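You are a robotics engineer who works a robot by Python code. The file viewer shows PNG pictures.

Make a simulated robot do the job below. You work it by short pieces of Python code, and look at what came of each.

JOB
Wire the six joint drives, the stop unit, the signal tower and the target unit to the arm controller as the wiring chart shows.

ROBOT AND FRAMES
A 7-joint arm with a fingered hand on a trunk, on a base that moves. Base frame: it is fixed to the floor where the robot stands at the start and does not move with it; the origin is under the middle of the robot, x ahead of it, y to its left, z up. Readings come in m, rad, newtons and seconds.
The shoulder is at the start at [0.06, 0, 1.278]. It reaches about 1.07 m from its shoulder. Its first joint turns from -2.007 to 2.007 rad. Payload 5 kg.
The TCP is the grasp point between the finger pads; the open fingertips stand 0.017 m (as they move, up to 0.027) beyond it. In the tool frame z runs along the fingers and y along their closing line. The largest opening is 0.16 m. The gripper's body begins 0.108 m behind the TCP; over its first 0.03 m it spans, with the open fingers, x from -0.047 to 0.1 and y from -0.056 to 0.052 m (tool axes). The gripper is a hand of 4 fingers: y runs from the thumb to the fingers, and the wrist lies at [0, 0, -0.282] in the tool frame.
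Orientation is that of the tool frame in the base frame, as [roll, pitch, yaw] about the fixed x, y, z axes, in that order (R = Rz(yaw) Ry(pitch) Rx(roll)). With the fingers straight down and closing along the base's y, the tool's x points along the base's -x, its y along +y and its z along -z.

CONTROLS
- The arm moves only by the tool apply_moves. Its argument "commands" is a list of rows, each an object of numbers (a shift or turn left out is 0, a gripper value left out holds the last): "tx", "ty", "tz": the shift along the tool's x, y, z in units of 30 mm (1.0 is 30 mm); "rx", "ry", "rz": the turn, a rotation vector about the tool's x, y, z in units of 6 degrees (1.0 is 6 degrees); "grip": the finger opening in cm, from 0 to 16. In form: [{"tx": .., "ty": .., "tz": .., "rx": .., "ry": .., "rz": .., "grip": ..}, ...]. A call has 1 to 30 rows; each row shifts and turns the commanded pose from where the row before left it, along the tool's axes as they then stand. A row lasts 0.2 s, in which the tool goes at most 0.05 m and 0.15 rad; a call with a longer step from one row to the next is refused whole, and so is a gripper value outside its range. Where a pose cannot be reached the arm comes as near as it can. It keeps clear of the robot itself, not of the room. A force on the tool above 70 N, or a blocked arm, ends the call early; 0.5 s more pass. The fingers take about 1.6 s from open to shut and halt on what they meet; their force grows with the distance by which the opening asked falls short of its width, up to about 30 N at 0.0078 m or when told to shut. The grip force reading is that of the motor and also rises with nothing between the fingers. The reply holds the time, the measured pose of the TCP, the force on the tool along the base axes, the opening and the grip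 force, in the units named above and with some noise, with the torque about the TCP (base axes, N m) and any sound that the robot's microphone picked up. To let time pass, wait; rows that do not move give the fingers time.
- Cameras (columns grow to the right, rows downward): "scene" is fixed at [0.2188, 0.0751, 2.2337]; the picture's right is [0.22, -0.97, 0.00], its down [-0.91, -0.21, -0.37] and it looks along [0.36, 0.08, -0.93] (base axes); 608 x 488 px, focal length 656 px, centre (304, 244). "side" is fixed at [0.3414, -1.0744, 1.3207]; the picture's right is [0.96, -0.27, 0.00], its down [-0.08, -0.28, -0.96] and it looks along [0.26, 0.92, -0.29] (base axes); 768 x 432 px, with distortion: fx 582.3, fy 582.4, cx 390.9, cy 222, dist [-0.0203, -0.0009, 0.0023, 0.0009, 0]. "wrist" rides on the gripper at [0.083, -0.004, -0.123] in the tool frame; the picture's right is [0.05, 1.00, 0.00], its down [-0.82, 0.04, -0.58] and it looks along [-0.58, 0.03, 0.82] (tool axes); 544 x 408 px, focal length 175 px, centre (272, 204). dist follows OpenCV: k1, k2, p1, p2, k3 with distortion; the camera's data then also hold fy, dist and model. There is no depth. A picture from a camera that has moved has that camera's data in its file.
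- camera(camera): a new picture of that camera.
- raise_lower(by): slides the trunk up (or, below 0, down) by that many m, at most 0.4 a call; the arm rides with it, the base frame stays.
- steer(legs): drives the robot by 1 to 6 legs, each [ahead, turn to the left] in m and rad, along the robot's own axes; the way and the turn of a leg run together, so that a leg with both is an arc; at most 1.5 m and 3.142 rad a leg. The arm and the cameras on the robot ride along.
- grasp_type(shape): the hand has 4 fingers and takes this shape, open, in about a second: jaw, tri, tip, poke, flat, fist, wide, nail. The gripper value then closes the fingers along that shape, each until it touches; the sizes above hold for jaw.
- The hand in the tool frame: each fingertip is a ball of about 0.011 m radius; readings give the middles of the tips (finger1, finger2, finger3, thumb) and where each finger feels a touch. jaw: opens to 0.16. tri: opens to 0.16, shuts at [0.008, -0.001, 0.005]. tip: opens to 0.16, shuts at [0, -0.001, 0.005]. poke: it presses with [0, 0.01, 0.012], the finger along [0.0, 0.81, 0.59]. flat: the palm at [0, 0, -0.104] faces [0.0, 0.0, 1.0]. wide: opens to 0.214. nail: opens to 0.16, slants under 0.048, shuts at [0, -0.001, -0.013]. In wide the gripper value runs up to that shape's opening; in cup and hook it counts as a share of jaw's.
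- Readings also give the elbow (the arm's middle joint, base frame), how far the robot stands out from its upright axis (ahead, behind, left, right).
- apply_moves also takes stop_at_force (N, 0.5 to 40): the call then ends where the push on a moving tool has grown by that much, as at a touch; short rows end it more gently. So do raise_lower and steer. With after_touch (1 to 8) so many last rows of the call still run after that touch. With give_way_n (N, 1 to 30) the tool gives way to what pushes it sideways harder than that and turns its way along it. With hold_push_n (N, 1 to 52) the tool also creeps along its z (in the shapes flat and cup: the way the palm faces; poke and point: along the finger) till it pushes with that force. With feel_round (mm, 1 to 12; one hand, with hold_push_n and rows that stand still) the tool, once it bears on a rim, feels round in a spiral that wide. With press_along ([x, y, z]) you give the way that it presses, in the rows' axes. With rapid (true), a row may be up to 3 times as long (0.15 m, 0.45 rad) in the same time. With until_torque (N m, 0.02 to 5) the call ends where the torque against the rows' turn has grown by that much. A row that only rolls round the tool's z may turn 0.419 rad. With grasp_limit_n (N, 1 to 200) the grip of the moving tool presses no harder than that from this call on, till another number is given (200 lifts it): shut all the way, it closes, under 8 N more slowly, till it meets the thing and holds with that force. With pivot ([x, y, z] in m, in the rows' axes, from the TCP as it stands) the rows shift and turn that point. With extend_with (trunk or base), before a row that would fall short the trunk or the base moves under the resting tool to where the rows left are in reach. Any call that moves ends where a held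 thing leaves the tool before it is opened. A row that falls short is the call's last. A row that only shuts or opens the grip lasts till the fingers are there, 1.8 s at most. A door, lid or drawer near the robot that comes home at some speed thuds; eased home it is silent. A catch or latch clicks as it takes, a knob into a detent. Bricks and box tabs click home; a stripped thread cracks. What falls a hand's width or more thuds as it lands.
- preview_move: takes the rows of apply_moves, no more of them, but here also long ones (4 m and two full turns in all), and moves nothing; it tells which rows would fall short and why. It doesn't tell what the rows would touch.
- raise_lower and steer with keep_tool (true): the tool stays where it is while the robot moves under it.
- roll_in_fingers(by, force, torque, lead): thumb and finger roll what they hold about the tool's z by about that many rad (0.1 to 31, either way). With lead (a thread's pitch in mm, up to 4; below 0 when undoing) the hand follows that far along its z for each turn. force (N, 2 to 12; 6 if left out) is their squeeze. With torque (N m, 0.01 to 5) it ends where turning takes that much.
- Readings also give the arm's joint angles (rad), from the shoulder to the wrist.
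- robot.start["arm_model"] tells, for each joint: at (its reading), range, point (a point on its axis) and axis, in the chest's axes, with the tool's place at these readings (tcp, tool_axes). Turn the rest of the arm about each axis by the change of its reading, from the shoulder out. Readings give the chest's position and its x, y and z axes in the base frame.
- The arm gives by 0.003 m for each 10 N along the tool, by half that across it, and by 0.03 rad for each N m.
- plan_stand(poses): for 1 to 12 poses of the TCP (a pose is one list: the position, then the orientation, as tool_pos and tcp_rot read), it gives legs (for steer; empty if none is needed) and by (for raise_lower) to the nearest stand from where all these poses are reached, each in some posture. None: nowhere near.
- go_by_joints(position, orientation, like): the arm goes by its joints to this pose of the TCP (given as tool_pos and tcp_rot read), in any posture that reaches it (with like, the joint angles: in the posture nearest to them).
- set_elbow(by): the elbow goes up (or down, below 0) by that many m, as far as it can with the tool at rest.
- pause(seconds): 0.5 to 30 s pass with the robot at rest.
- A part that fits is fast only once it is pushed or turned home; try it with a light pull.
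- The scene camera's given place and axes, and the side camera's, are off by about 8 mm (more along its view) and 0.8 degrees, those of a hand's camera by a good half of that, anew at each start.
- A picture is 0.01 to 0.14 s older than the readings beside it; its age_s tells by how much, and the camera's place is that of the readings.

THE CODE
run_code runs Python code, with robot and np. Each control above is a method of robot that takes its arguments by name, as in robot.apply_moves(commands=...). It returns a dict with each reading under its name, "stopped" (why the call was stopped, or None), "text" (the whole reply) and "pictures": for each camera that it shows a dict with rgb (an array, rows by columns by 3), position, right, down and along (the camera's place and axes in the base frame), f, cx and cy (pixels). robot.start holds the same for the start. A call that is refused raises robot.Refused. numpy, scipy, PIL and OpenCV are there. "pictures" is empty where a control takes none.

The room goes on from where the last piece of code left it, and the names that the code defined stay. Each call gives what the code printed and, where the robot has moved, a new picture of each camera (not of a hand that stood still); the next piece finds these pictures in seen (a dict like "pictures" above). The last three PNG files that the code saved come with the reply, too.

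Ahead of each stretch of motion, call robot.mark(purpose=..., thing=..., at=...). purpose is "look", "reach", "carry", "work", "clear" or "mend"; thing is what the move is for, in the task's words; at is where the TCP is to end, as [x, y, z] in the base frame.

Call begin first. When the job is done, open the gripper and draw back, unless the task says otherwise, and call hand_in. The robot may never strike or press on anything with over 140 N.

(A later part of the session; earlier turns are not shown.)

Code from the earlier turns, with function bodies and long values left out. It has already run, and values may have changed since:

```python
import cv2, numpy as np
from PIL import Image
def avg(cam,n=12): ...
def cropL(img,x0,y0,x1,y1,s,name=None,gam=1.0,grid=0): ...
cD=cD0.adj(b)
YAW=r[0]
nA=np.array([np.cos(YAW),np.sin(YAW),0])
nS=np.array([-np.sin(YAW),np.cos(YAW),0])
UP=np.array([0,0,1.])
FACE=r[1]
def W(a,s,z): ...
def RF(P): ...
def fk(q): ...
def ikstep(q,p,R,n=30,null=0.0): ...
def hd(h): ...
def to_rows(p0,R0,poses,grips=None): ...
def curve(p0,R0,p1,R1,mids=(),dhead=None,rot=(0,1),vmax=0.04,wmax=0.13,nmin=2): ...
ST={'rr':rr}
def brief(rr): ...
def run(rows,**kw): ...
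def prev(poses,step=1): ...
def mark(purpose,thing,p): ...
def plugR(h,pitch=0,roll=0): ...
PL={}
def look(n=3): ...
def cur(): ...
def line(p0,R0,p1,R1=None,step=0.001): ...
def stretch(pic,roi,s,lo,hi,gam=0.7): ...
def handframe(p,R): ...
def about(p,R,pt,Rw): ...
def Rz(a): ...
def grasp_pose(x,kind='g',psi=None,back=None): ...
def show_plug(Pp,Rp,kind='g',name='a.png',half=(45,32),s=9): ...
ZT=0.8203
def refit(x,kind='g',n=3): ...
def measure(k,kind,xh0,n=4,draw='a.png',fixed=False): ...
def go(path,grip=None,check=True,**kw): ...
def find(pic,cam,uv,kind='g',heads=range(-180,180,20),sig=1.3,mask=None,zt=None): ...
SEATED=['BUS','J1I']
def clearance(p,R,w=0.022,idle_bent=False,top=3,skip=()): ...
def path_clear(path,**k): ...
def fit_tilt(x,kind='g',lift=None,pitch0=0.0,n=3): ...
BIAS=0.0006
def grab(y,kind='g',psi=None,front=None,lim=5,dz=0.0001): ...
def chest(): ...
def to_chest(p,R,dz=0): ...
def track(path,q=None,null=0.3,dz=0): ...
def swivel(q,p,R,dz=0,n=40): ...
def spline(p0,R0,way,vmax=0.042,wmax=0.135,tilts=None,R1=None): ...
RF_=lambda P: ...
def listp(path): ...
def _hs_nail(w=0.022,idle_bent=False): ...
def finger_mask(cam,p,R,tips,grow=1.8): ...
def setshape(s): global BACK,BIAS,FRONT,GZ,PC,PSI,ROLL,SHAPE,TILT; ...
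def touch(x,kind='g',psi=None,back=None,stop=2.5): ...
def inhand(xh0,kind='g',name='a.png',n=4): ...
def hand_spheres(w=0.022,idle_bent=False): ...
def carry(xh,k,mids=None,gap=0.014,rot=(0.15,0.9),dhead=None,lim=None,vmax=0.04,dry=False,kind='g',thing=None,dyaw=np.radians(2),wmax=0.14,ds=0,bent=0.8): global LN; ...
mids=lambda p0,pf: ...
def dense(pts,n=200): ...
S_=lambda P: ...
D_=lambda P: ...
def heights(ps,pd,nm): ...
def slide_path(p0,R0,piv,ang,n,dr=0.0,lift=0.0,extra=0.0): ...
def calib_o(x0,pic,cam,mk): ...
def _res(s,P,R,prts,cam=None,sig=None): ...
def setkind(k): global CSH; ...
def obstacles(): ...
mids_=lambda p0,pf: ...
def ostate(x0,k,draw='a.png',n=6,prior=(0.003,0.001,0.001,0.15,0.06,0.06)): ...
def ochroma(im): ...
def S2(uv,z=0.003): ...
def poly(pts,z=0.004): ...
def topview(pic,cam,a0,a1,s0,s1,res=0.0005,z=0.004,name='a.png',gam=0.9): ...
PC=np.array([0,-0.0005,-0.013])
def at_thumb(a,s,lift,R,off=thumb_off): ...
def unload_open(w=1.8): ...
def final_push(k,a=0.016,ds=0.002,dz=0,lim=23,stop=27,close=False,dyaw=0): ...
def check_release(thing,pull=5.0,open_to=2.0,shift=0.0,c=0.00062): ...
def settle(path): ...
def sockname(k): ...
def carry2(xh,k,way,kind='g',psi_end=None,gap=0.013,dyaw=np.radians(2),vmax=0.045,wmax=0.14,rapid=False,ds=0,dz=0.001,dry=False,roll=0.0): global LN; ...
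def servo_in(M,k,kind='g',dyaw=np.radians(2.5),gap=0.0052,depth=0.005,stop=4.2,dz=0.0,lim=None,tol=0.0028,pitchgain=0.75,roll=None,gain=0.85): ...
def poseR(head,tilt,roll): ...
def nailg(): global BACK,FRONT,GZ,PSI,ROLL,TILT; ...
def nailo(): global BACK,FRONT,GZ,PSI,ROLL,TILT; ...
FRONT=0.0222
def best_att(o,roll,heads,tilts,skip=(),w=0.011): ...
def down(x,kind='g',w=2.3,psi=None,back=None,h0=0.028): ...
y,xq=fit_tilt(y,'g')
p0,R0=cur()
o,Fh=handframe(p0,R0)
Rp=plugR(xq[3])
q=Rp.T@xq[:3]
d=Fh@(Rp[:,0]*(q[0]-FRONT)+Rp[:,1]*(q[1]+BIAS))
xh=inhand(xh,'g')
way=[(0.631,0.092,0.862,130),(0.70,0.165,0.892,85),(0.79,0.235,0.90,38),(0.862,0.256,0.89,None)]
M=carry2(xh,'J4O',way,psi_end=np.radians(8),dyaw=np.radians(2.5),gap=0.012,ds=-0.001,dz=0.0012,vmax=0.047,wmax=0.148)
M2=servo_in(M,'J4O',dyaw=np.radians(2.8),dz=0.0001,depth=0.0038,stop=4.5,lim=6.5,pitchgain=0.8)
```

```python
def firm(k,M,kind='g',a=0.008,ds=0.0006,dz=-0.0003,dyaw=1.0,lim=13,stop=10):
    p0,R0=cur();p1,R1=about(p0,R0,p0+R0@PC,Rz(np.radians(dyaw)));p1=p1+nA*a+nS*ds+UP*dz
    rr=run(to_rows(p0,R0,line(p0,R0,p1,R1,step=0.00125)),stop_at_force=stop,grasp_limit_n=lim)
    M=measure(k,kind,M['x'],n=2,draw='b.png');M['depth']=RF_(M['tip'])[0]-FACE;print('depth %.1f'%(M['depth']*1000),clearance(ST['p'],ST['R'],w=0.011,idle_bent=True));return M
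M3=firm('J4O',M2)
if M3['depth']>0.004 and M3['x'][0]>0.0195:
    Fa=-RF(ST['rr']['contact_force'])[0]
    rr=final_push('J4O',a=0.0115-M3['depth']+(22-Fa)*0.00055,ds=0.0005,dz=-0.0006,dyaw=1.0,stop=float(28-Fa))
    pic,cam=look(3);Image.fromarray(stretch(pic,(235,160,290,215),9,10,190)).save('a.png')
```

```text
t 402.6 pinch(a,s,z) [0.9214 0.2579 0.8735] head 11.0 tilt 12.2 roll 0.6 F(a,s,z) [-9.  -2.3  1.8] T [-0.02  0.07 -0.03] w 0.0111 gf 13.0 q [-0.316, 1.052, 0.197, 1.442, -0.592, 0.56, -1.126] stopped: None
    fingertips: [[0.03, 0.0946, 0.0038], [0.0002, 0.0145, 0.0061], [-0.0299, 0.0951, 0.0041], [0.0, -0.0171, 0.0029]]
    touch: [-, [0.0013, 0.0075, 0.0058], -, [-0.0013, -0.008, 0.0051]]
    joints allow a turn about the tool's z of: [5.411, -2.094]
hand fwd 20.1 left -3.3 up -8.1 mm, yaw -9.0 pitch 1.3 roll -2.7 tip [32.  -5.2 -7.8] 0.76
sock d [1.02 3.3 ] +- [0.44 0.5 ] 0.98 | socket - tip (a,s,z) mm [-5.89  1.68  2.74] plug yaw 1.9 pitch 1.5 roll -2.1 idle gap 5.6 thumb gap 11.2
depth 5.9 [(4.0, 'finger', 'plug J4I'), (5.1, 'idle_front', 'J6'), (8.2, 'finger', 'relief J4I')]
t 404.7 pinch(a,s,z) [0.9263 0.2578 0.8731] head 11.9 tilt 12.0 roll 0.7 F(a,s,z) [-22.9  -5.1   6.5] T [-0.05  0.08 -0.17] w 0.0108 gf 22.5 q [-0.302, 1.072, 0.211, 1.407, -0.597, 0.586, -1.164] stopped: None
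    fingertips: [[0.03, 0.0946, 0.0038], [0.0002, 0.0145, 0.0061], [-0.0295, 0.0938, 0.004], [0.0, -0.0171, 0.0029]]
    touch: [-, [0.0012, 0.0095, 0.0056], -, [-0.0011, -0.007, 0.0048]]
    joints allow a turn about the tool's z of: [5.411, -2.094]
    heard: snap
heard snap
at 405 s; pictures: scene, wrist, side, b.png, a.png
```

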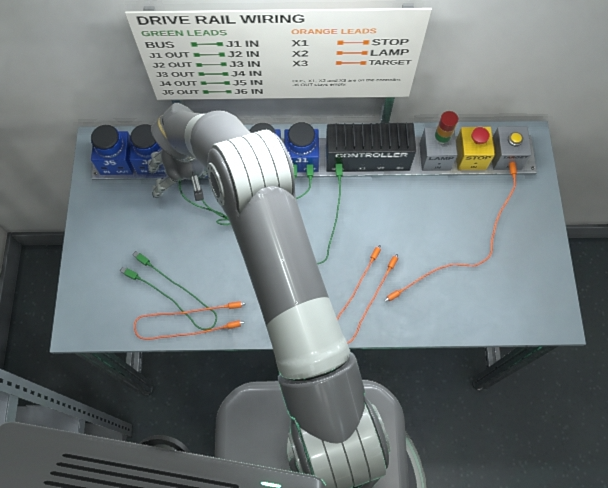

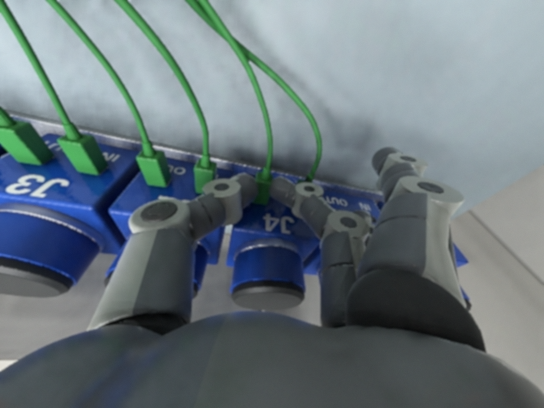

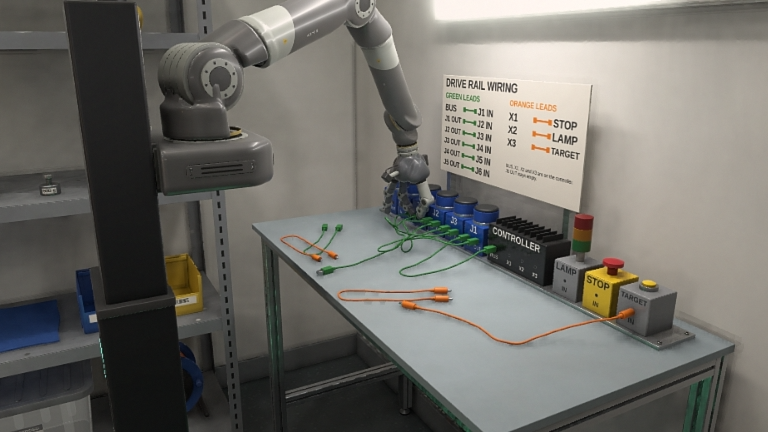

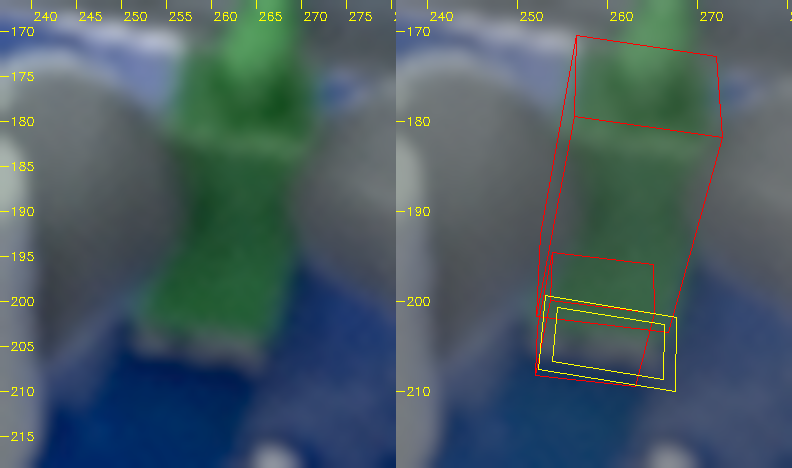

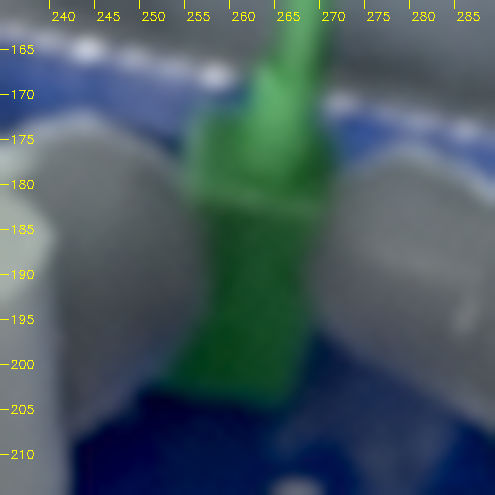

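```python
import inspect
r=check_release('green lead in J4 OUT',pull=5.5,open_to=1.8,shift=-0.0004)
print(r)
```

```text
t 405.6 pinch(a,s,z) [0.9242 0.2576 0.8743] head 12.4 tilt 12.8 roll 0.8 F(a,s,z) [ 7.2  0.3 -2.5] T [-0.01 -0.07 -0.01] w 0.0108 gf 23.1 q [-0.309, 1.049, 0.201, 1.45, -0.599, 0.539, -1.136] stopped: None
    fingertips: [[0.03, 0.0946, 0.0038], [0.0002, 0.0145, 0.0061], [-0.0295, 0.0938, 0.004], [0.0, -0.0171, 0.0029]]
    touch: [-, [0.0005, 0.0079, 0.0063], -, [-0.0008, -0.0078, 0.0054]]
    joints allow a turn about the tool's z of: [5.411, -2.094]
pull 7.2 N, moved 2.0 mm
t 407.0 pinch(a,s,z) [0.9202 0.2596 0.8725] head 12.4 tilt 12.5 roll 0.7 F(a,s,z) [ 0.  -1.1  0. ] T [-0.02 -0.03  0.03] w 0.0159 gf 0.1 q [-0.305, 1.049, 0.204, 1.452, -0.599, 0.545, -1.141] stopped: None
    fingertips: [[0.03, 0.0946, 0.0038], [-0.0003, 0.0183, 0.0056], [-0.0295, 0.0938, 0.004], [-0.001, -0.0214, 0.0037]]
    touch: [-, [-0.0043, 0.0312, 0.0071], -, -]
    joints allow a turn about the tool's z of: [5.411, -2.094]
True
at 407 s; pictures: scene, wrist, side
```

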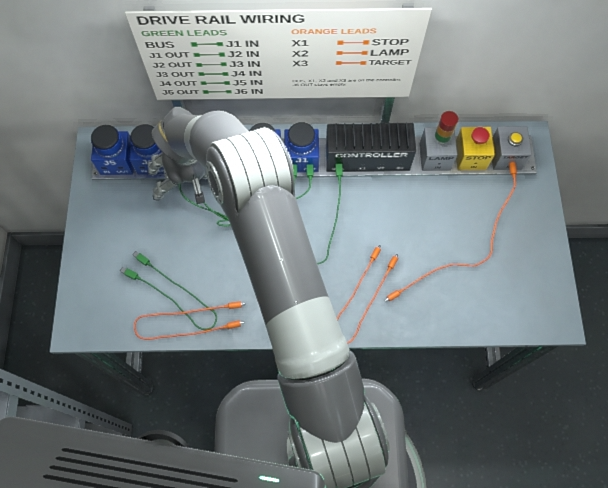

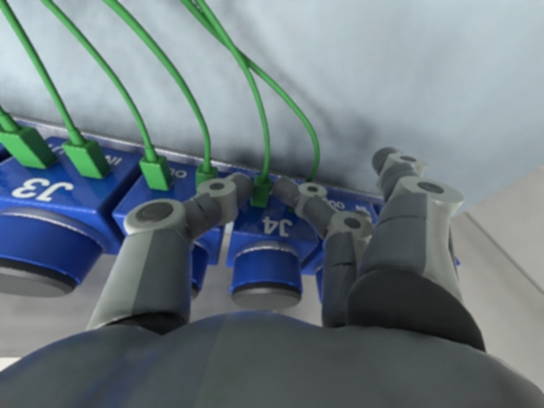

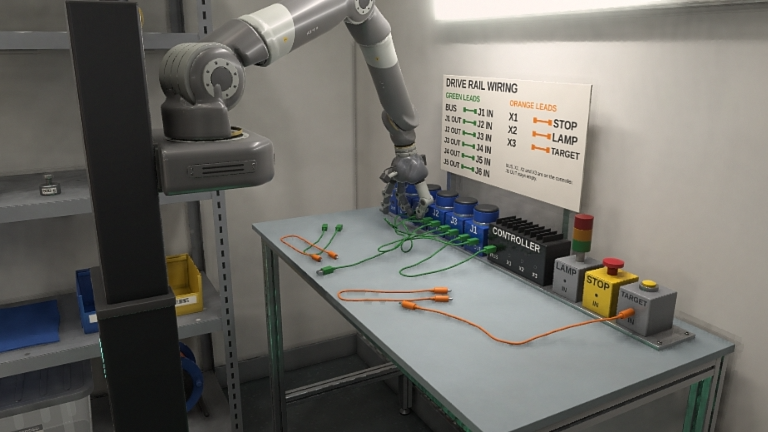

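```python
SEATED.append('J4O')
import types
fs=[(n,f) for n,f in globals().items() if isinstance(f,types.FunctionType) and f.__module__ in (None,'__main__',globals().get('__name__'))]
print(len(fs))
print(PL)
```

```text
146
crop (img, x0, y0, x1, y1, s, name)
avg (cam, n=12)
cropL (img, x0, y0, x1, y1, s, name=None, gam=1.0, grid=0)
camR (p)
tri (obs)
prev (poses, step=1)
blobs (img, kind, ksz)
unpack (x)
railP (r, s)
res (x)
W (a, s, z)
RF (P)
toolR (head, tilt)
rpy (R)
Rof (e)
fk (q)
rod (ax, a)
fkJ (q)
ikstep (q, p, R, n=30, null=0.0)
path_q (q, p1, R1, n=12, null=0.3, dhead=None)
show (rr, keys=('clock', 'tool_pos', 'tcp_rot', 'contact_force', 'torque', 'gripper_width', 'grip_force', 'fingertips', 'joint angles'))
toolpose (rr)
handR (head, tilt=None, psi=None, roll=None)
tcp_for (pinch, R)
hd (h)
to_rows (p0, R0, poses, grips=None)
head_tilt (R)
bez (ctrl, u)
sstep (u, a=0, b=1)
curve (p0, R0, p1, R1, mids=(), dhead=None, rot=(0, 1), vmax=0.04, wmax=0.13, nmin=2)
cur ()
brief (rr)
run (rows, **kw)
mark (purpose, thing, p)
box_faces (x0, x1, w, h, lab, z0=0)
cyl_faces (x0, x1, r0, r1, lab, nl=4, n=16)
parts (kind, D)
plugR (h, pitch=0, roll=0)
render (cam, P, R, prts, roi)
chroma (img, kind)
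gn (f, x0, steps, it=12, verbose=False, huber=2.5)
overlay (pic, cam, items, roi, s, gam=0.8)
fit_flat (cam, pic, kind, c0, h0, D, sig, zt=None, mask=None, rounds=2)
fit_dims (keys, kind, D0, views)
gray (pic)
edge_on (g, p, n, half=3.0, sign=0)
circ (pic, c, rad, angs)
tool_est (pic, rd)
wcam (p, R, he)
plugobs (vn, cam, pic, keys, sig, s_=0.25)
wc0 (vn)
c7 (X, Y)
ba (verbose=True)
look (n=3)
line (p0, R0, p1, R1=None, step=0.001)
fit_hand (pic, cam, p, R, tips, kind, x0, prior=(0.003, 0.001, 0.0004, 0.15, 0.035, 0.06), rgb=None)
pfmt (x)
hand_for (xh, s, gap, dz=0, ds=0, dyaw=0)
sock_poly (k, w=0.0125, h=0.0085)
draw_socks (c, cam, roi, s)
stretch (pic, roi, s, lo, hi, gam=0.7)
finger_mask (cam, p, R, tips, grow=1.8)
handframe (p, R)
vcam (vn)
sock_shape (c, k, w, h)
plug_mask (cam, P, R, kind, grow=2)
fit_sock (cam, pic, k, mask, d0=(0, 0), free=False, sig=0.9, dims=None)
measure (k, kind, xh0, n=4, draw='a.png', fixed=False)
aim (M, gap, dyaw=0, dpitch=0, dz=0, ds=0)
about (p, R, pt, Rw)
Rz (a)
fit_seated (pic, cam, k, kind, mask, x0=(0.003, 0, 0, 0, 0), pri=(0.003, 0.001, 0.001, 0.05, 0.03))
lin (pic, g)
grasp_pose (x, kind='g', psi=None, back=None)
refit (x, kind='g', n=3)
show_plug (Pp, Rp, kind='g', name='a.png', half=(45, 32), s=9)
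descend (x, kind='g', psi=None, back=None, grip=None)
touch (x, kind='g', psi=None, back=None, stop=2.5)
refit_touch (x, kind='g', lift=0.0)
settle_and_close (xh, lim=7.5, front=None, psi=None, dz=0.0)
_ff (cam, pic, kind, c0, h0, D, sig, zt=None, mask=None, rounds=2)
fit_flat2 (cam, pic, kind, c0, h0, D, sig=1.3, zt=None, mask=None)
inhand (xh0, kind='g', name='a.png', n=4)
box_faces2 (x0, x1, w, h)
tipof (x, kind='g')
enter (M, depth=0.008, ds=0, dz=0, dyaw=0, stop=6, gain=0.8)
sidebyside (*pics, roi=(240, 160, 284, 212), s=9, name='a.png')
check_release (thing, pull=5.0, open_to=2.0, shift=0.0, c=0.00062)
go (path, grip=None, check=True, **kw)
grab (y, kind='g', psi=None, front=None, lim=5, dz=0.0001)
D_ (P)
approach (M, k, kind='g', gap=0.0045, dyaw=np.float64(0.05235987755982989), lim=None)
find (pic, cam, uv, kind='g', heads=range(-180, 180, 20), sig=1.3, mask=None, zt=None)
idle_reach (x, psi=None)
S_ (P)
onx (cam, uv, x)
hand_spheres (w=0.022, idle_bent=False)
obstacles ()
clearance (p, R, w=0.022, idle_bent=False, top=3, skip=())
path_clear (path, **k)
fit_tilt (x, kind='g', lift=None, pitch0=0.0, n=3)
carry (xh, k, mids=None, gap=0.014, rot=(0.15, 0.9), dhead=None, lim=None, vmax=0.04, dry=False, kind='g', thing=None, dyaw=np.float64(0.03490658503988659), wmax=0.14, ds=0, bent=0.8)
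push (depth, kind='g', lim=20, extra=0.0, dyaw=0, stop=None)
lying_test (x, name='a.png')
at (ac, up, al=-0.002)
tipgap (p, R)
fit6 (P0, E0, kind='g', D=None, n=4, name='a.png', pri=(0.004, 0.004, 0.002, 0.2, 0.08, 0.5))
mids (p0, pf)
chest ()
to_chest (p, R, dz=0)
track (path, q=None, null=0.3, dz=0)
swivel (q, p, R, dz=0, n=40)
srcof (c)
spline (p0, R0, way, vmax=0.042, wmax=0.135, tilts=None, R1=None)
RF_ (P)
listp (path)
_hs_tip (w=0.022, idle_bent=False)
_hs_nail (w=0.022, idle_bent=False)
setshape (s)
dense (pts, n=200)
heights (ps, pd, nm)
slide_path (p0, R0, piv, ang, n, dr=0.0, lift=0.0, extra=0.0)
calib_o (x0, pic, cam, mk)
_res (s, P, R, prts, cam=None, sig=None)
setkind (k)
mids_ (p0, pf)
_obs0 ()
ostate (x0, k, draw='a.png', n=6, prior=(0.003, 0.001, 0.001, 0.15, 0.06, 0.06))
ochroma (im)
S2 (uv, z=0.003)
poly (pts, z=0.004)
topview (pic, cam, a0, a1, s0, s1, res=0.0005, z=0.004, name='a.png', gam=0.9)
at_thumb (a, s, lift, R, off=array([ 0.    , -0.0354,  0.004 ]))
unload_open (w=1.8)
final_push (k, a=0.016, ds=0.002, dz=0, lim=23, stop=27, close=False, dyaw=0)
settle (path)
sockname (k)
servo_in (M, k, kind='g', dyaw=np.float64(0.04363323129985824), gap=0.0052, depth=0.005, stop=4.2, dz=0.0, lim=None, tol=0.0028, pitchgain=0.75, roll=None, gain=0.85)
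poseR (head, tilt, roll)
nailg ()
nailo ()
best_att (o, roll, heads, tilts, skip=(), w=0.011)
down (x, kind='g', w=2.3, psi=None, back=None, h0=0.028)
firm (k, M, kind='g', a=0.008, ds=0.0006, dz=-0.0003, dyaw=1.0, lim=13, stop=10)
{'gA1': array([ 0.9428, -0.2635,  0.4208]), 'gA2': array([ 0.9242, -0.2231,  0.4256]), 'gB1': array([ 0.8963, -0.091 , -1.5234]), 'gB2': array([ 0.8524, -0.0938, -1.507 ]), 'gC1': array([ 0.7484, -0.0907,  1.7751]), 'gC2': array([ 0.7046, -0.099 ,  1.723 ]), 'gD1': array([ 0.7811,  0.173 , -1.4681]), 'gD2': array([ 0.7374,  0.1685, -1.4703]), 'gE1': array([0.5806, 0.2364, 2.3117]), 'gE2': array([0.5479, 0.2069, 2.3089]), 'gF1': array([0.6252, 0.5385, 1.1667]), 'gF2': array([0.5859, 0.5535, 1.3253]), 'oA1': array([ 0.7031, -0.1856,  2.3066]), 'oA2': array([ 0.6704, -0.2271,  2.7814]), 'oB1': array([ 0.7547,  0.0278, -0.2654]), 'oB2': array([ 0.7419, -0.0142, -0.3002]), 'oC1': array([ 0.5679,  0.3076, -1.2215]), 'oC2': array([ 0.5253,  0.2983, -1.1164])}
at 407 s; pictures: none, as the robot has not moved
```

```python
picD=avg('side',12);picS=avg('scene',12)
xE=find(picD,cD,(325,271),'g')
topview(picD,cD,0.52,0.96,-0.1,0.5,res=0.0007,name='a.png')
cropL(picD['rgb'],270,210,470,290,6,'b.png')
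```

```text
found [0.5698 0.0782] head -166.9 err 0.49
at 407 s; pictures: a.png, b.png
```

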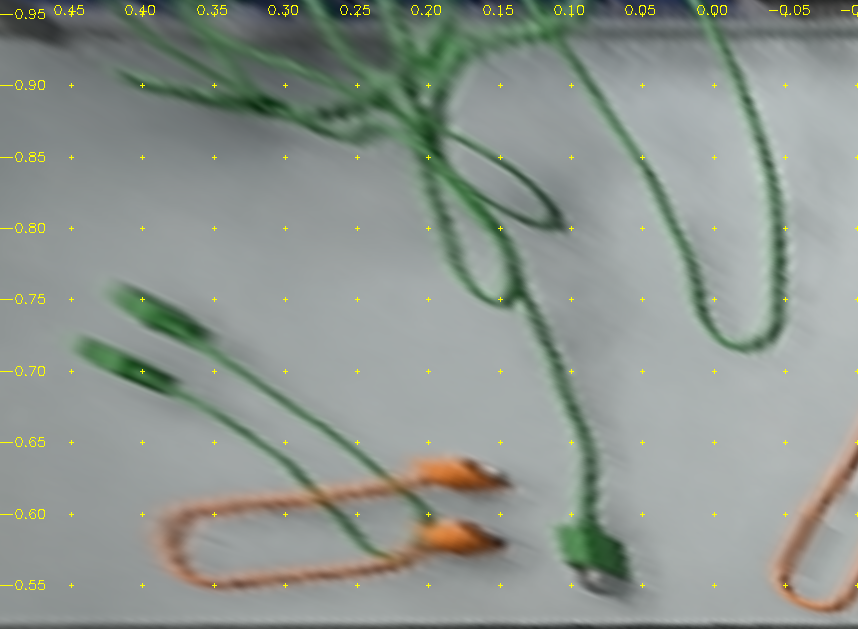

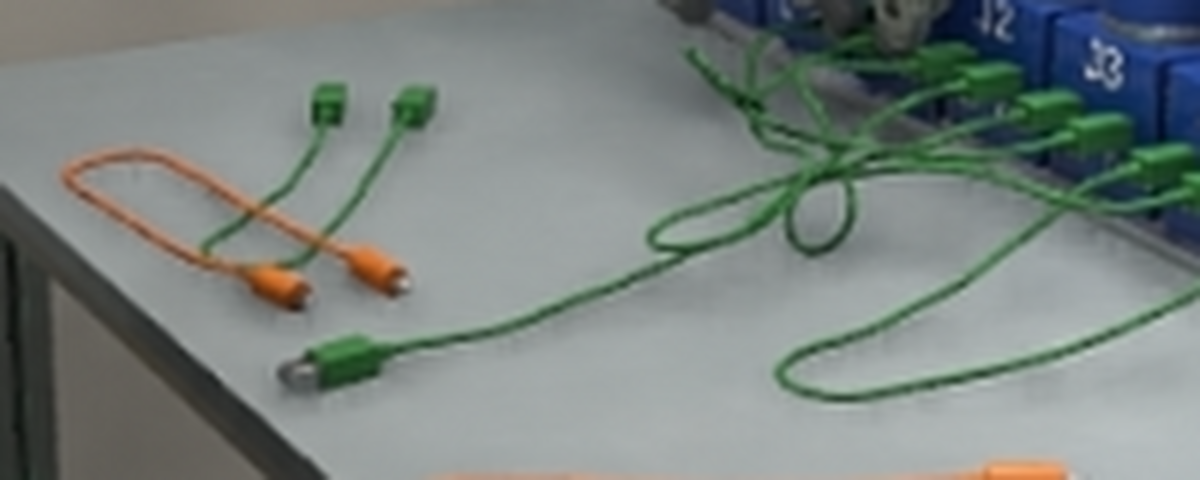

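```python
am=robot.start['arm_model'];print(am)
print(ST['rr']['text'])
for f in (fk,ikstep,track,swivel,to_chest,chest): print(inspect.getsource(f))
cropL(picD['rgb'],365,212,445,262,14,'b.png')
```

```text
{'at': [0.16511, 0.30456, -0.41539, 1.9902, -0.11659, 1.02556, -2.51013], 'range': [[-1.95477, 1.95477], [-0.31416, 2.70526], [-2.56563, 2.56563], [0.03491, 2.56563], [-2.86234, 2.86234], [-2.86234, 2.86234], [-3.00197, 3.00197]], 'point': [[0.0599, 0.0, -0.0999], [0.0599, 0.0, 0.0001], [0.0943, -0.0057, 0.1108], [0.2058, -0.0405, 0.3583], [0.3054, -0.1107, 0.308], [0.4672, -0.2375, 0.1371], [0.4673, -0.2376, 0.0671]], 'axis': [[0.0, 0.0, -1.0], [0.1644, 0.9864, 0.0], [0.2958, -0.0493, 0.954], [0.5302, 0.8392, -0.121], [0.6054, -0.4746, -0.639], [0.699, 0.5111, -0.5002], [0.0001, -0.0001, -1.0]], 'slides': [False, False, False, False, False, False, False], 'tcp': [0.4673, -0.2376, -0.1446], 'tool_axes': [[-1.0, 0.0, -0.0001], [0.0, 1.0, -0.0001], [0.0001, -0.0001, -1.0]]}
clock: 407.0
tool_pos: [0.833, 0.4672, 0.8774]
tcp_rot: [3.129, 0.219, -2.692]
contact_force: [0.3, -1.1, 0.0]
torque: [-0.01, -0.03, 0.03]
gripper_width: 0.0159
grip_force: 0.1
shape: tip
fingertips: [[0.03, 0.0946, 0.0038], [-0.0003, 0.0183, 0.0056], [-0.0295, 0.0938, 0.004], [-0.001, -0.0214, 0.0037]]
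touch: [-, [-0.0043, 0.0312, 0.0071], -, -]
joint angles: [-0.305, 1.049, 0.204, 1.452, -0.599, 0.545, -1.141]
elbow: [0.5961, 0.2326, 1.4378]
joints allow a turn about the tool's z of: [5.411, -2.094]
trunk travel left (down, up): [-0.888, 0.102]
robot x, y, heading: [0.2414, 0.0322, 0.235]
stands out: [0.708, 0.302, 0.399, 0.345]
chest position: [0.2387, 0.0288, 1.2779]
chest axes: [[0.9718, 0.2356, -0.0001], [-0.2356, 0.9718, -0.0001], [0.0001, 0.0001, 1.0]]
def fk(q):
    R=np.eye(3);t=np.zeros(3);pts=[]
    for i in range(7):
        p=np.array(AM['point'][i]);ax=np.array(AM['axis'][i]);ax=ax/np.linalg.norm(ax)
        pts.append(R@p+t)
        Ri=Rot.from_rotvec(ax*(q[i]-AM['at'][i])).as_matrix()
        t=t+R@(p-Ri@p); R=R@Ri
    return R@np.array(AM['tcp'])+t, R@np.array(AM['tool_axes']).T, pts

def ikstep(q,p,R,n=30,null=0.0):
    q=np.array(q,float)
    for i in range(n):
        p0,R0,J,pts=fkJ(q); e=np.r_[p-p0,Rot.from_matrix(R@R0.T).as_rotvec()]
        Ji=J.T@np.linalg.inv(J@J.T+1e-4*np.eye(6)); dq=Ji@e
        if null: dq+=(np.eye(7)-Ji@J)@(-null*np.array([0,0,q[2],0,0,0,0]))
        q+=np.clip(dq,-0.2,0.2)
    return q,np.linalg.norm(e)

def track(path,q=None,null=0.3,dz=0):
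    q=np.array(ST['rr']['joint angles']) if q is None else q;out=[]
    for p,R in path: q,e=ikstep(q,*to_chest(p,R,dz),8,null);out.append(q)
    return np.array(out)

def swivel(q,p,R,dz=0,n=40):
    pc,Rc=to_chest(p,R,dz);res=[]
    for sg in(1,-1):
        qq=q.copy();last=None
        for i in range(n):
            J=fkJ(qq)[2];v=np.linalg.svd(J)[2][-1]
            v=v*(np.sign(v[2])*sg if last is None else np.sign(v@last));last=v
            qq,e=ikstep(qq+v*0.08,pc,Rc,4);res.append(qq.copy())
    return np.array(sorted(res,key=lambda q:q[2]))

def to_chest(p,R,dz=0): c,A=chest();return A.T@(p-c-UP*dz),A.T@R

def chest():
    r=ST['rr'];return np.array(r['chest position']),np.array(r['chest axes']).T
at 407 s; pictures: b.png
```

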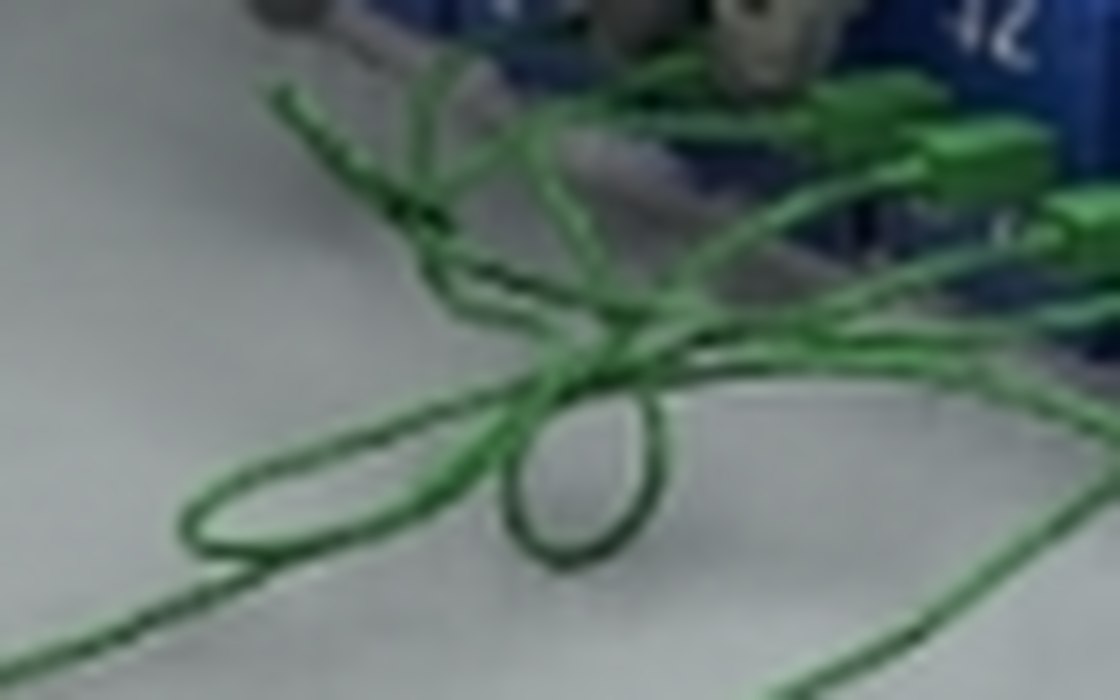

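```python
p0,R0=cur()
nailg();pg,Rg=grasp_pose(xE,'g');setshape('tip')
pt=pg+UP*0.055
path=curve(p0,R0,pt,Rg,mids=[p0+UP*0.075-nA*0.035,p0+UP*0.10-nA*0.12,pt+UP*0.06],dhead=-np.radians(166),rot=(0.14,0.97),vmax=0.045,wmax=0.145)
listp(path);print(len(path),path_clear(path[2:],w=0.016,idle_bent=True));print([clearance(*q,w=0.016,idle_bent=True,top=1) for q in path[:6]])
print(robot.preview_move(commands=to_rows(p0,R0,path)[:30])['text']);prev(path,2)
```

```text
[[   0.912    0.259    0.889   12.434]
 [   0.892    0.257    0.911   10.852]
 [   0.881    0.255    0.919    2.632]
 [   0.869    0.252    0.926   -5.588]
 [   0.856    0.247    0.932  -13.809]
 [   0.841    0.242    0.937  -22.029]
 [   0.825    0.235    0.94   -30.249]
 [   0.808    0.227    0.942  -38.47 ]
 [   0.79     0.218    0.944  -46.69 ]
 [   0.771    0.208    0.944  -54.911]
 [   0.751    0.197    0.943  -63.132]
 [   0.731    0.186    0.941  -71.353]
 [   0.711    0.173    0.938  -79.574]
 [   0.691    0.16     0.935  -87.795]
 [   0.671    0.147    0.93   -96.016]
 [   0.652    0.134    0.924 -104.237]
 [   0.635    0.122    0.918 -112.459]
 [   0.619    0.11     0.911 -120.68 ]
 [   0.605    0.099    0.903 -128.902]
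 [   0.593    0.091    0.895 -137.124]
 [   0.584    0.084    0.886 -145.345]
 [   0.58     0.081    0.878 -151.923]
 [   0.578    0.079    0.869 -153.862]]
23 (34.0, 'idle_front', 'J6')
[[(11.0, 'thumb', 'plug J4O')], [(34.1, 'thumbnail', 'plug J4O')], [(34.0, 'idle_front', 'J6')], [(36.0, 'idle_front', 'J6')], [(39.8, 'idle_front', 'J6')], [(43.9, 'idle_front', 'J4cap')]]
every row is in reach
fingertips at the last pose, as now bent (base frame): [[0.629, 0.158, 0.868], [0.556, 0.198, 0.867], [0.582, 0.12, 0.873], [0.531, 0.228, 0.868]]
every row is in reach
fingertips at the last pose, as now bent (base frame): [[0.629, 0.158, 0.868], [0.556, 0.198, 0.867], [0.582, 0.12, 0.873], [0.531, 0.228, 0.869]]
at 407 s; pictures: scene, wrist, side
```

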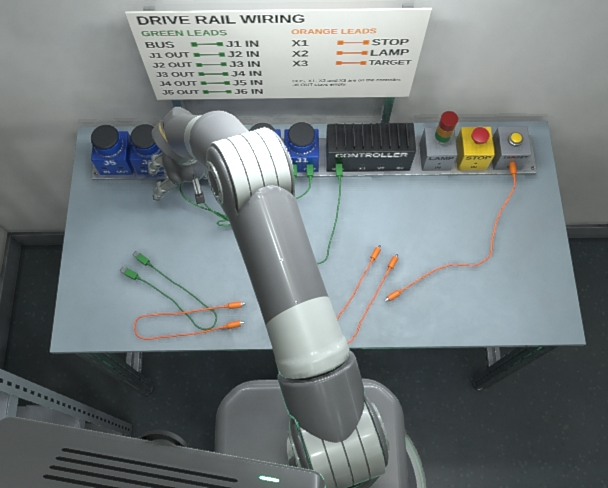

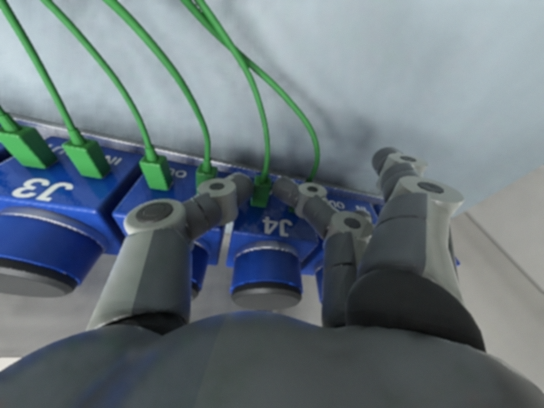

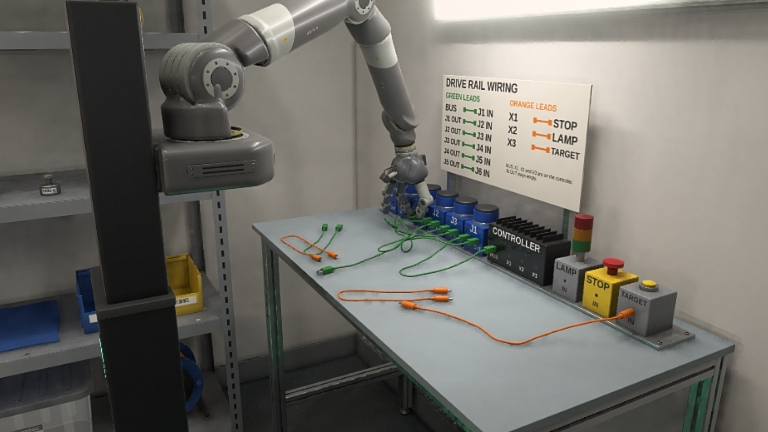

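```python
mark('reach','green lead for J5 IN',pg)
rr=go(path)
rr=robot.grasp_type(shape='nail');ST['rr']=rr;nailg();brief(rr)
xE,_=refit(xE,'g');y,xh=fit_tilt(xE,'g');show_plug(*ST['plug'],'g','a.png')
```

```text
t 412.1 pinch(a,s,z) [0.5797 0.0775 0.8663] head -153.7 tilt 4.8 roll 1.2 F(a,s,z) [ 0.2  0.4 -0.4] T [-0.   -0.02 -0.02] w 0.0174 gf 0.0 q [-0.517, 0.717, -0.129, 2.428, 0.592, 0.119, 0.88] stopped: None
    fingertips: [[0.0296, 0.1225, -0.0125], [-0.0005, 0.0196, 0.0059], [-0.0303, 0.1249, -0.0148], [-0.001, -0.0214, 0.0037]]
    joints allow a turn about the tool's z of: [2.967, -5.585]
t 413.0 pinch(a,s,z) [0.5807 0.0792 0.8845] head -153.6 tilt 4.9 roll 1.2 F(a,s,z) [-0.2  0.5 -0.7] T [0.02 0.01 0.03] w 0.1599 gf 0.0 q [-0.515, 0.716, -0.127, 2.428, 0.592, 0.119, 0.878] stopped: None
    fingertips: [[0.0296, 0.1225, -0.0125], [0.0002, 0.0893, 0.007], [-0.0303, 0.1249, -0.0148], [0.0001, -0.0903, 0.0062]]
plug [0.57   0.0765] head -169.8 err 1.22 front rel pinch [ 23.5  -7.  -59.2]
plug [0.5706 0.0762 0.8203] head -168.9 pitch 0.9 roll -0.4 | rel. hand yaw -15.1 along 24.0 across -0.0 up -58.7 err 0.61
at 413 s; pictures: scene, wrist, side, a.png
```

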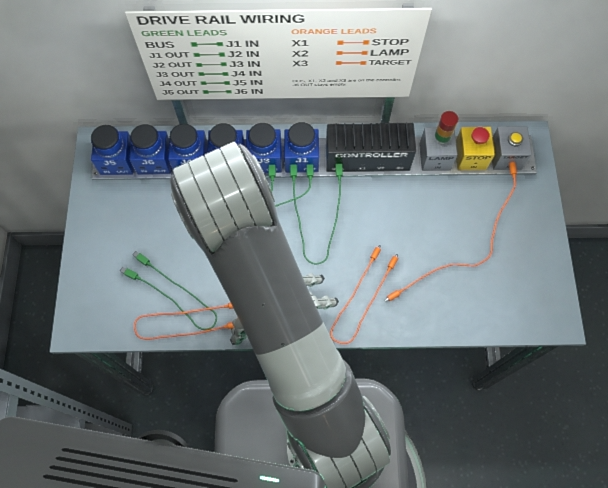

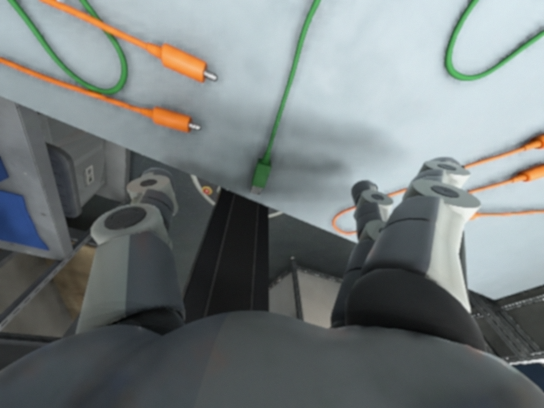

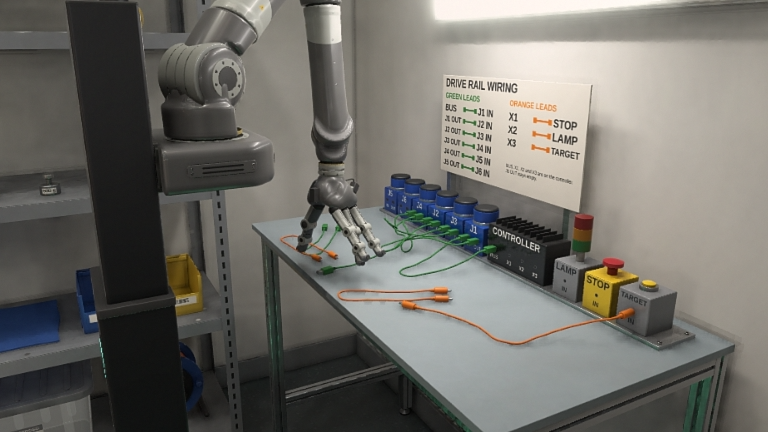

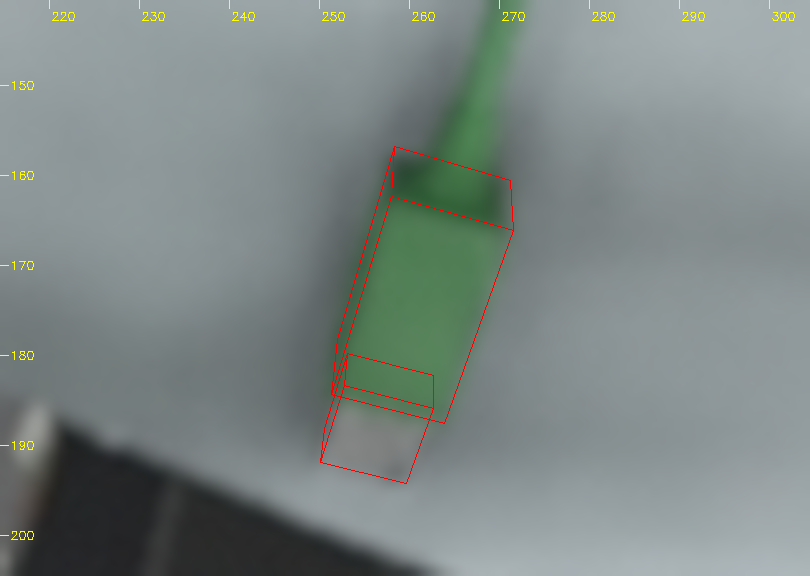

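```python
y=down(y,'g',w=2.3)
print(clearance(*cur(),w=0.023))
show_plug(*ST['plug'],'g','a.png')
```

```text
t 415.9 pinch(a,s,z) [0.58   0.0782 0.836 ] head -156.0 tilt 4.8 roll 0.8 F(a,s,z) [0. 0. 0.] T [0.   0.02 0.  ] w 0.0243 gf 0.1 q [-0.386, 0.867, -0.009, 2.37, 0.644, -0.017, 0.901] stopped: None
    fingertips: [[0.0298, 0.1221, -0.0135], [0.0005, 0.0213, -0.0118], [-0.0303, 0.1249, -0.0148], [0.0, -0.0259, -0.0144]]
    joints allow a turn about the tool's z of: [4.189, -6.283]
plug [0.5704 0.0765] head -168.8 err 2.11 front rel pinch [22.4 -5.4 -9.4]
plug [0.5715 0.0764 0.8203] head -168.8 pitch 3.3 roll -2.8 | rel. hand yaw -12.6 along 22.0 across -0.1 up -7.6 err 0.84
[(232.1, 'camera', 'relief J3I'), (234.1, 'camera', 'relief J3O'), (237.1, 'camera', 'relief J2O')]
at 416 s; pictures: scene, wrist, side, a.png
```

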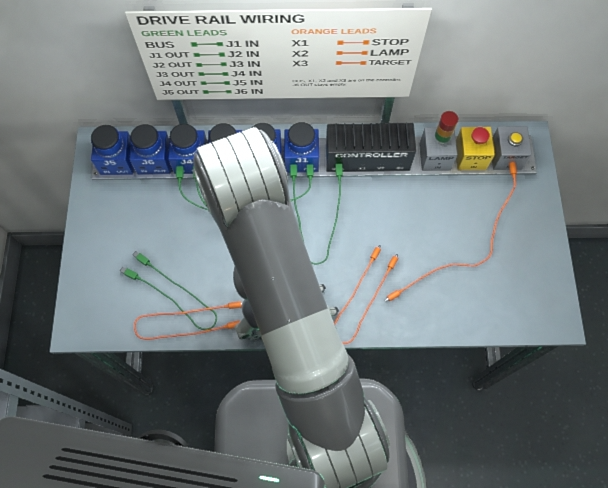

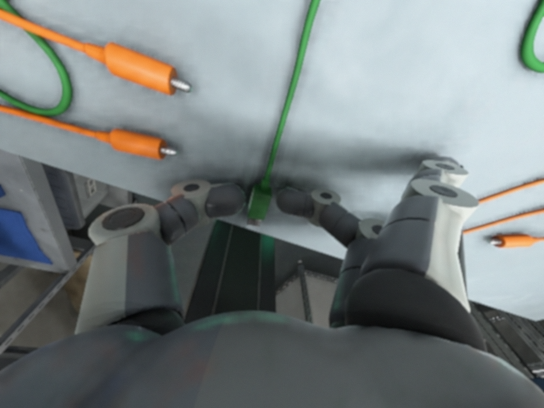

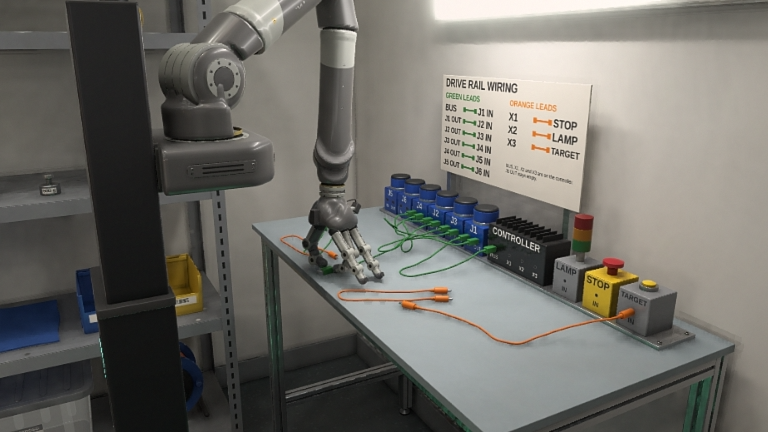

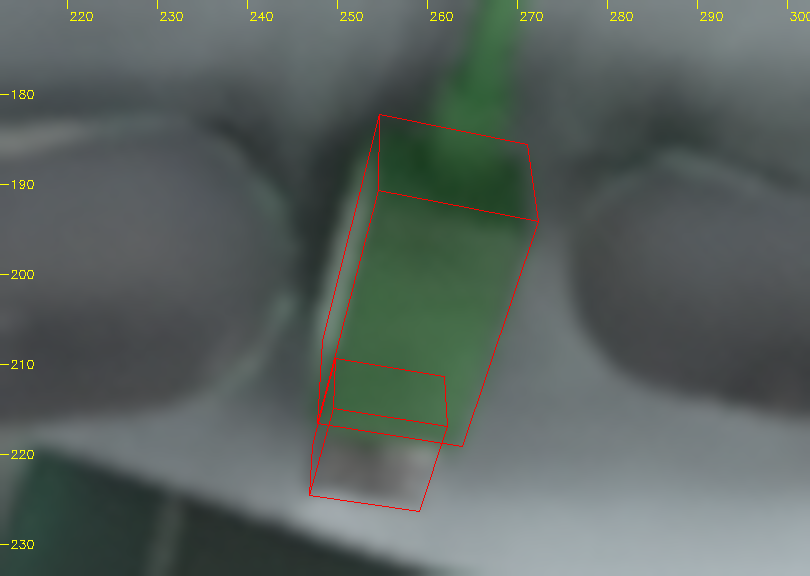

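```python
y2=np.r_[W(0.5708,0.0764,ZT)[:2],YAW+np.radians(-168.8),0,0]
xh0=grab(y2,'g',lim=5)
xh=inhand(xh0,'g')
```

```text
t 417.7 pinch(a,s,z) [0.5797 0.0789 0.8336] head -155.7 tilt 5.0 roll 1.3 F(a,s,z) [ 0.1 -0.6  0.7] T [0.01 0.02 0.01] w 0.0233 gf 0.1 q [-0.4, 0.88, -0.017, 2.361, 0.646, -0.019, 0.901] stopped: stopped in row 7: the force on the tool changed by as much as was asked; the commanded pose now lies on the row's line, as far along as the tool got
    fingertips: [[0.0298, 0.1221, -0.0135], [0.0007, 0.0224, -0.0126], [-0.0303, 0.1227, -0.0116], [0.0001, -0.0239, -0.0142]]
    touch: [-, -, -, [0.0055, -0.0171, -0.0016]]
    joints allow a turn about the tool's z of: [4.189, -6.283]
    stopped in row 7: the force on the tool changed by as much as was asked; the commanded pose now lies on the row's line, as far along as the tool got
plug [0.5714 0.0766 0.8226] head -168.5 pitch 1.2 roll -1.8 | rel. hand yaw -12.7 along 22.1 across -0.5 up -4.5 err 1.13
t 419.4 pinch(a,s,z) [0.58   0.0784 0.8334] head -155.7 tilt 4.9 roll 1.8 F(a,s,z) [ 0.9 -2.   3.3] T [-0.3  -0.19 -0.03] w 0.0123 gf 4.9 q [-0.422, 0.876, -0.03, 2.363, 0.653, -0.019, 0.908] stopped: None
    mean force: [0.77, -1.44, 1.88]
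    fingertips: [[0.0296, 0.1161, -0.0078], [0.0007, 0.0162, -0.0118], [-0.0298, 0.1112, -0.0038], [0.0007, -0.0186, -0.0135]]
    touch: [[0.031, 0.1162, 0.0013], [0.0006, 0.0065, -0.0128], [-0.0298, 0.1103, 0.006], [-0.0017, -0.0082, -0.0139]]
    joints allow a turn about the tool's z of: [4.189, -6.283]
in hand fwd 20.7 left -4.5 up -3.0 mm, yaw -11.3 pitch 4.5 roll -10.1 tip [32.4 -6.8 -2.1] err 1.20
at 419 s; pictures: scene, wrist, side, a.png
```

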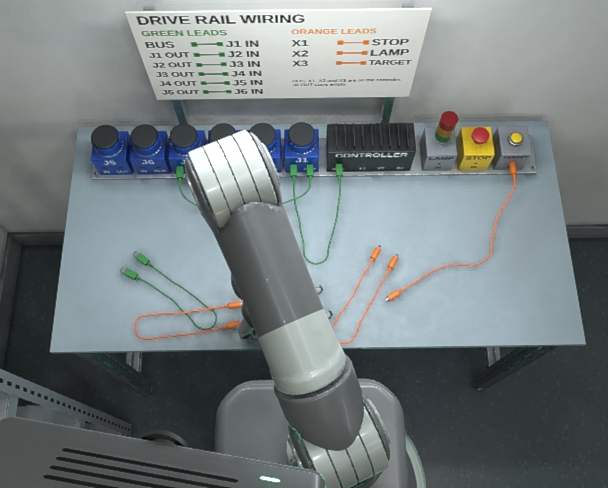

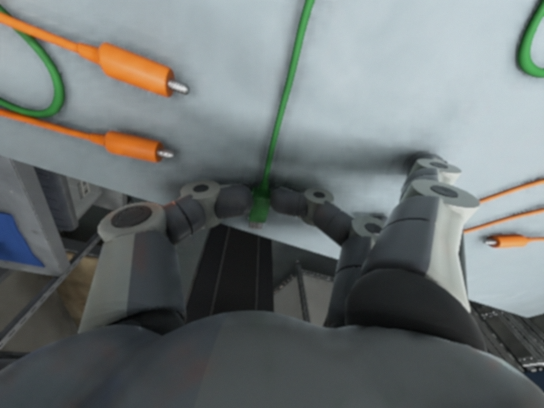

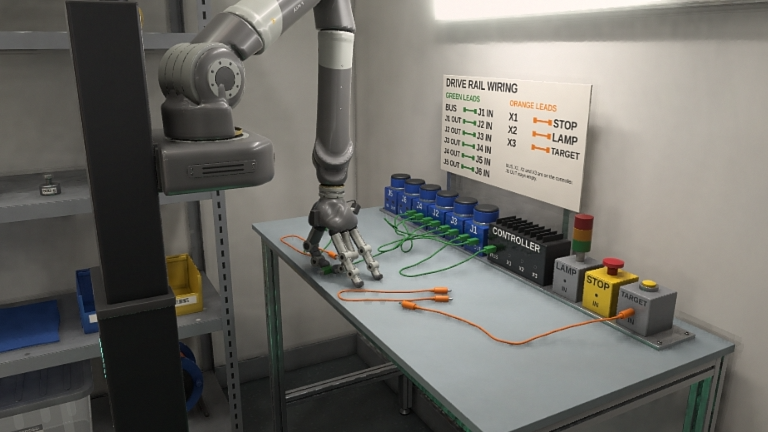

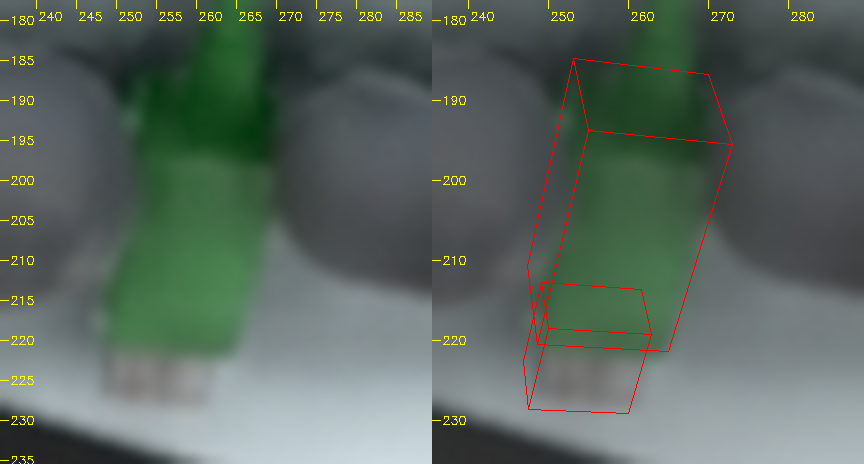

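```python
xh=np.r_[plugR(np.radians(-11))@np.array([0.0222,0,-0.0045]),np.radians(-11),0.0,0]
way=[(0.600,0.086,0.885,-152),(0.675,0.135,0.935,-122),(0.755,0.255,0.952,-78),(0.805,0.385,0.94,-28),(0.862,0.460,0.897,8),(0.890,0.475,0.875,None)]
path=carry2(xh,'J5I',way,'g',psi_end=np.radians(10),gap=0.012,dyaw=np.radians(2.5),dz=0.001,dry=True)
prev(path,2)
```

```text
26 rows, clearance (18.9, 'thumbk2', 'J6')
[[   0.584    0.08     0.851 -155.261]
 [   0.599    0.086    0.884 -152.188]
 [   0.622    0.097    0.907 -144.632]
 [   0.641    0.109    0.919 -136.622]
 [   0.659    0.122    0.928 -128.614]
 [   0.678    0.138    0.936 -120.607]
 [   0.697    0.158    0.942 -112.599]
 [   0.713    0.179    0.946 -104.591]
 [   0.727    0.202    0.949  -96.583]
 [   0.74     0.224    0.951  -88.575]
 [   0.752    0.248    0.952  -80.568]
 [   0.761    0.27     0.952  -72.56 ]
 [   0.77     0.292    0.952  -64.552]
 [   0.777    0.313    0.951  -56.544]
 [   0.784    0.334    0.95   -48.536]
 [   0.792    0.354    0.947  -40.528]
 [   0.8      0.374    0.943  -32.52 ]
 [   0.809    0.393    0.937  -24.514]
 [   0.819    0.41     0.931  -16.505]
 [   0.829    0.425    0.923   -8.497]
 [   0.842    0.44     0.914   -0.488]
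 [   0.86     0.458    0.899    7.513]
 [   0.885    0.474    0.878   12.215]
 [   0.898    0.473    0.873   12.443]
 [   0.901    0.473    0.871   12.5  ]
 [   0.901    0.473    0.871   12.5  ]]
every row is in reach
fingertips at the last pose, as now bent (base frame): [[0.684, 0.764, 0.862], [0.755, 0.688, 0.868], [0.741, 0.786, 0.862], [0.771, 0.656, 0.87]]
every row is in reach
fingertips at the last pose, as now bent (base frame): [[0.684, 0.764, 0.863], [0.755, 0.688, 0.868], [0.741, 0.787, 0.863], [0.771, 0.656, 0.87]]
at 419 s; pictures: scene, wrist, side
```

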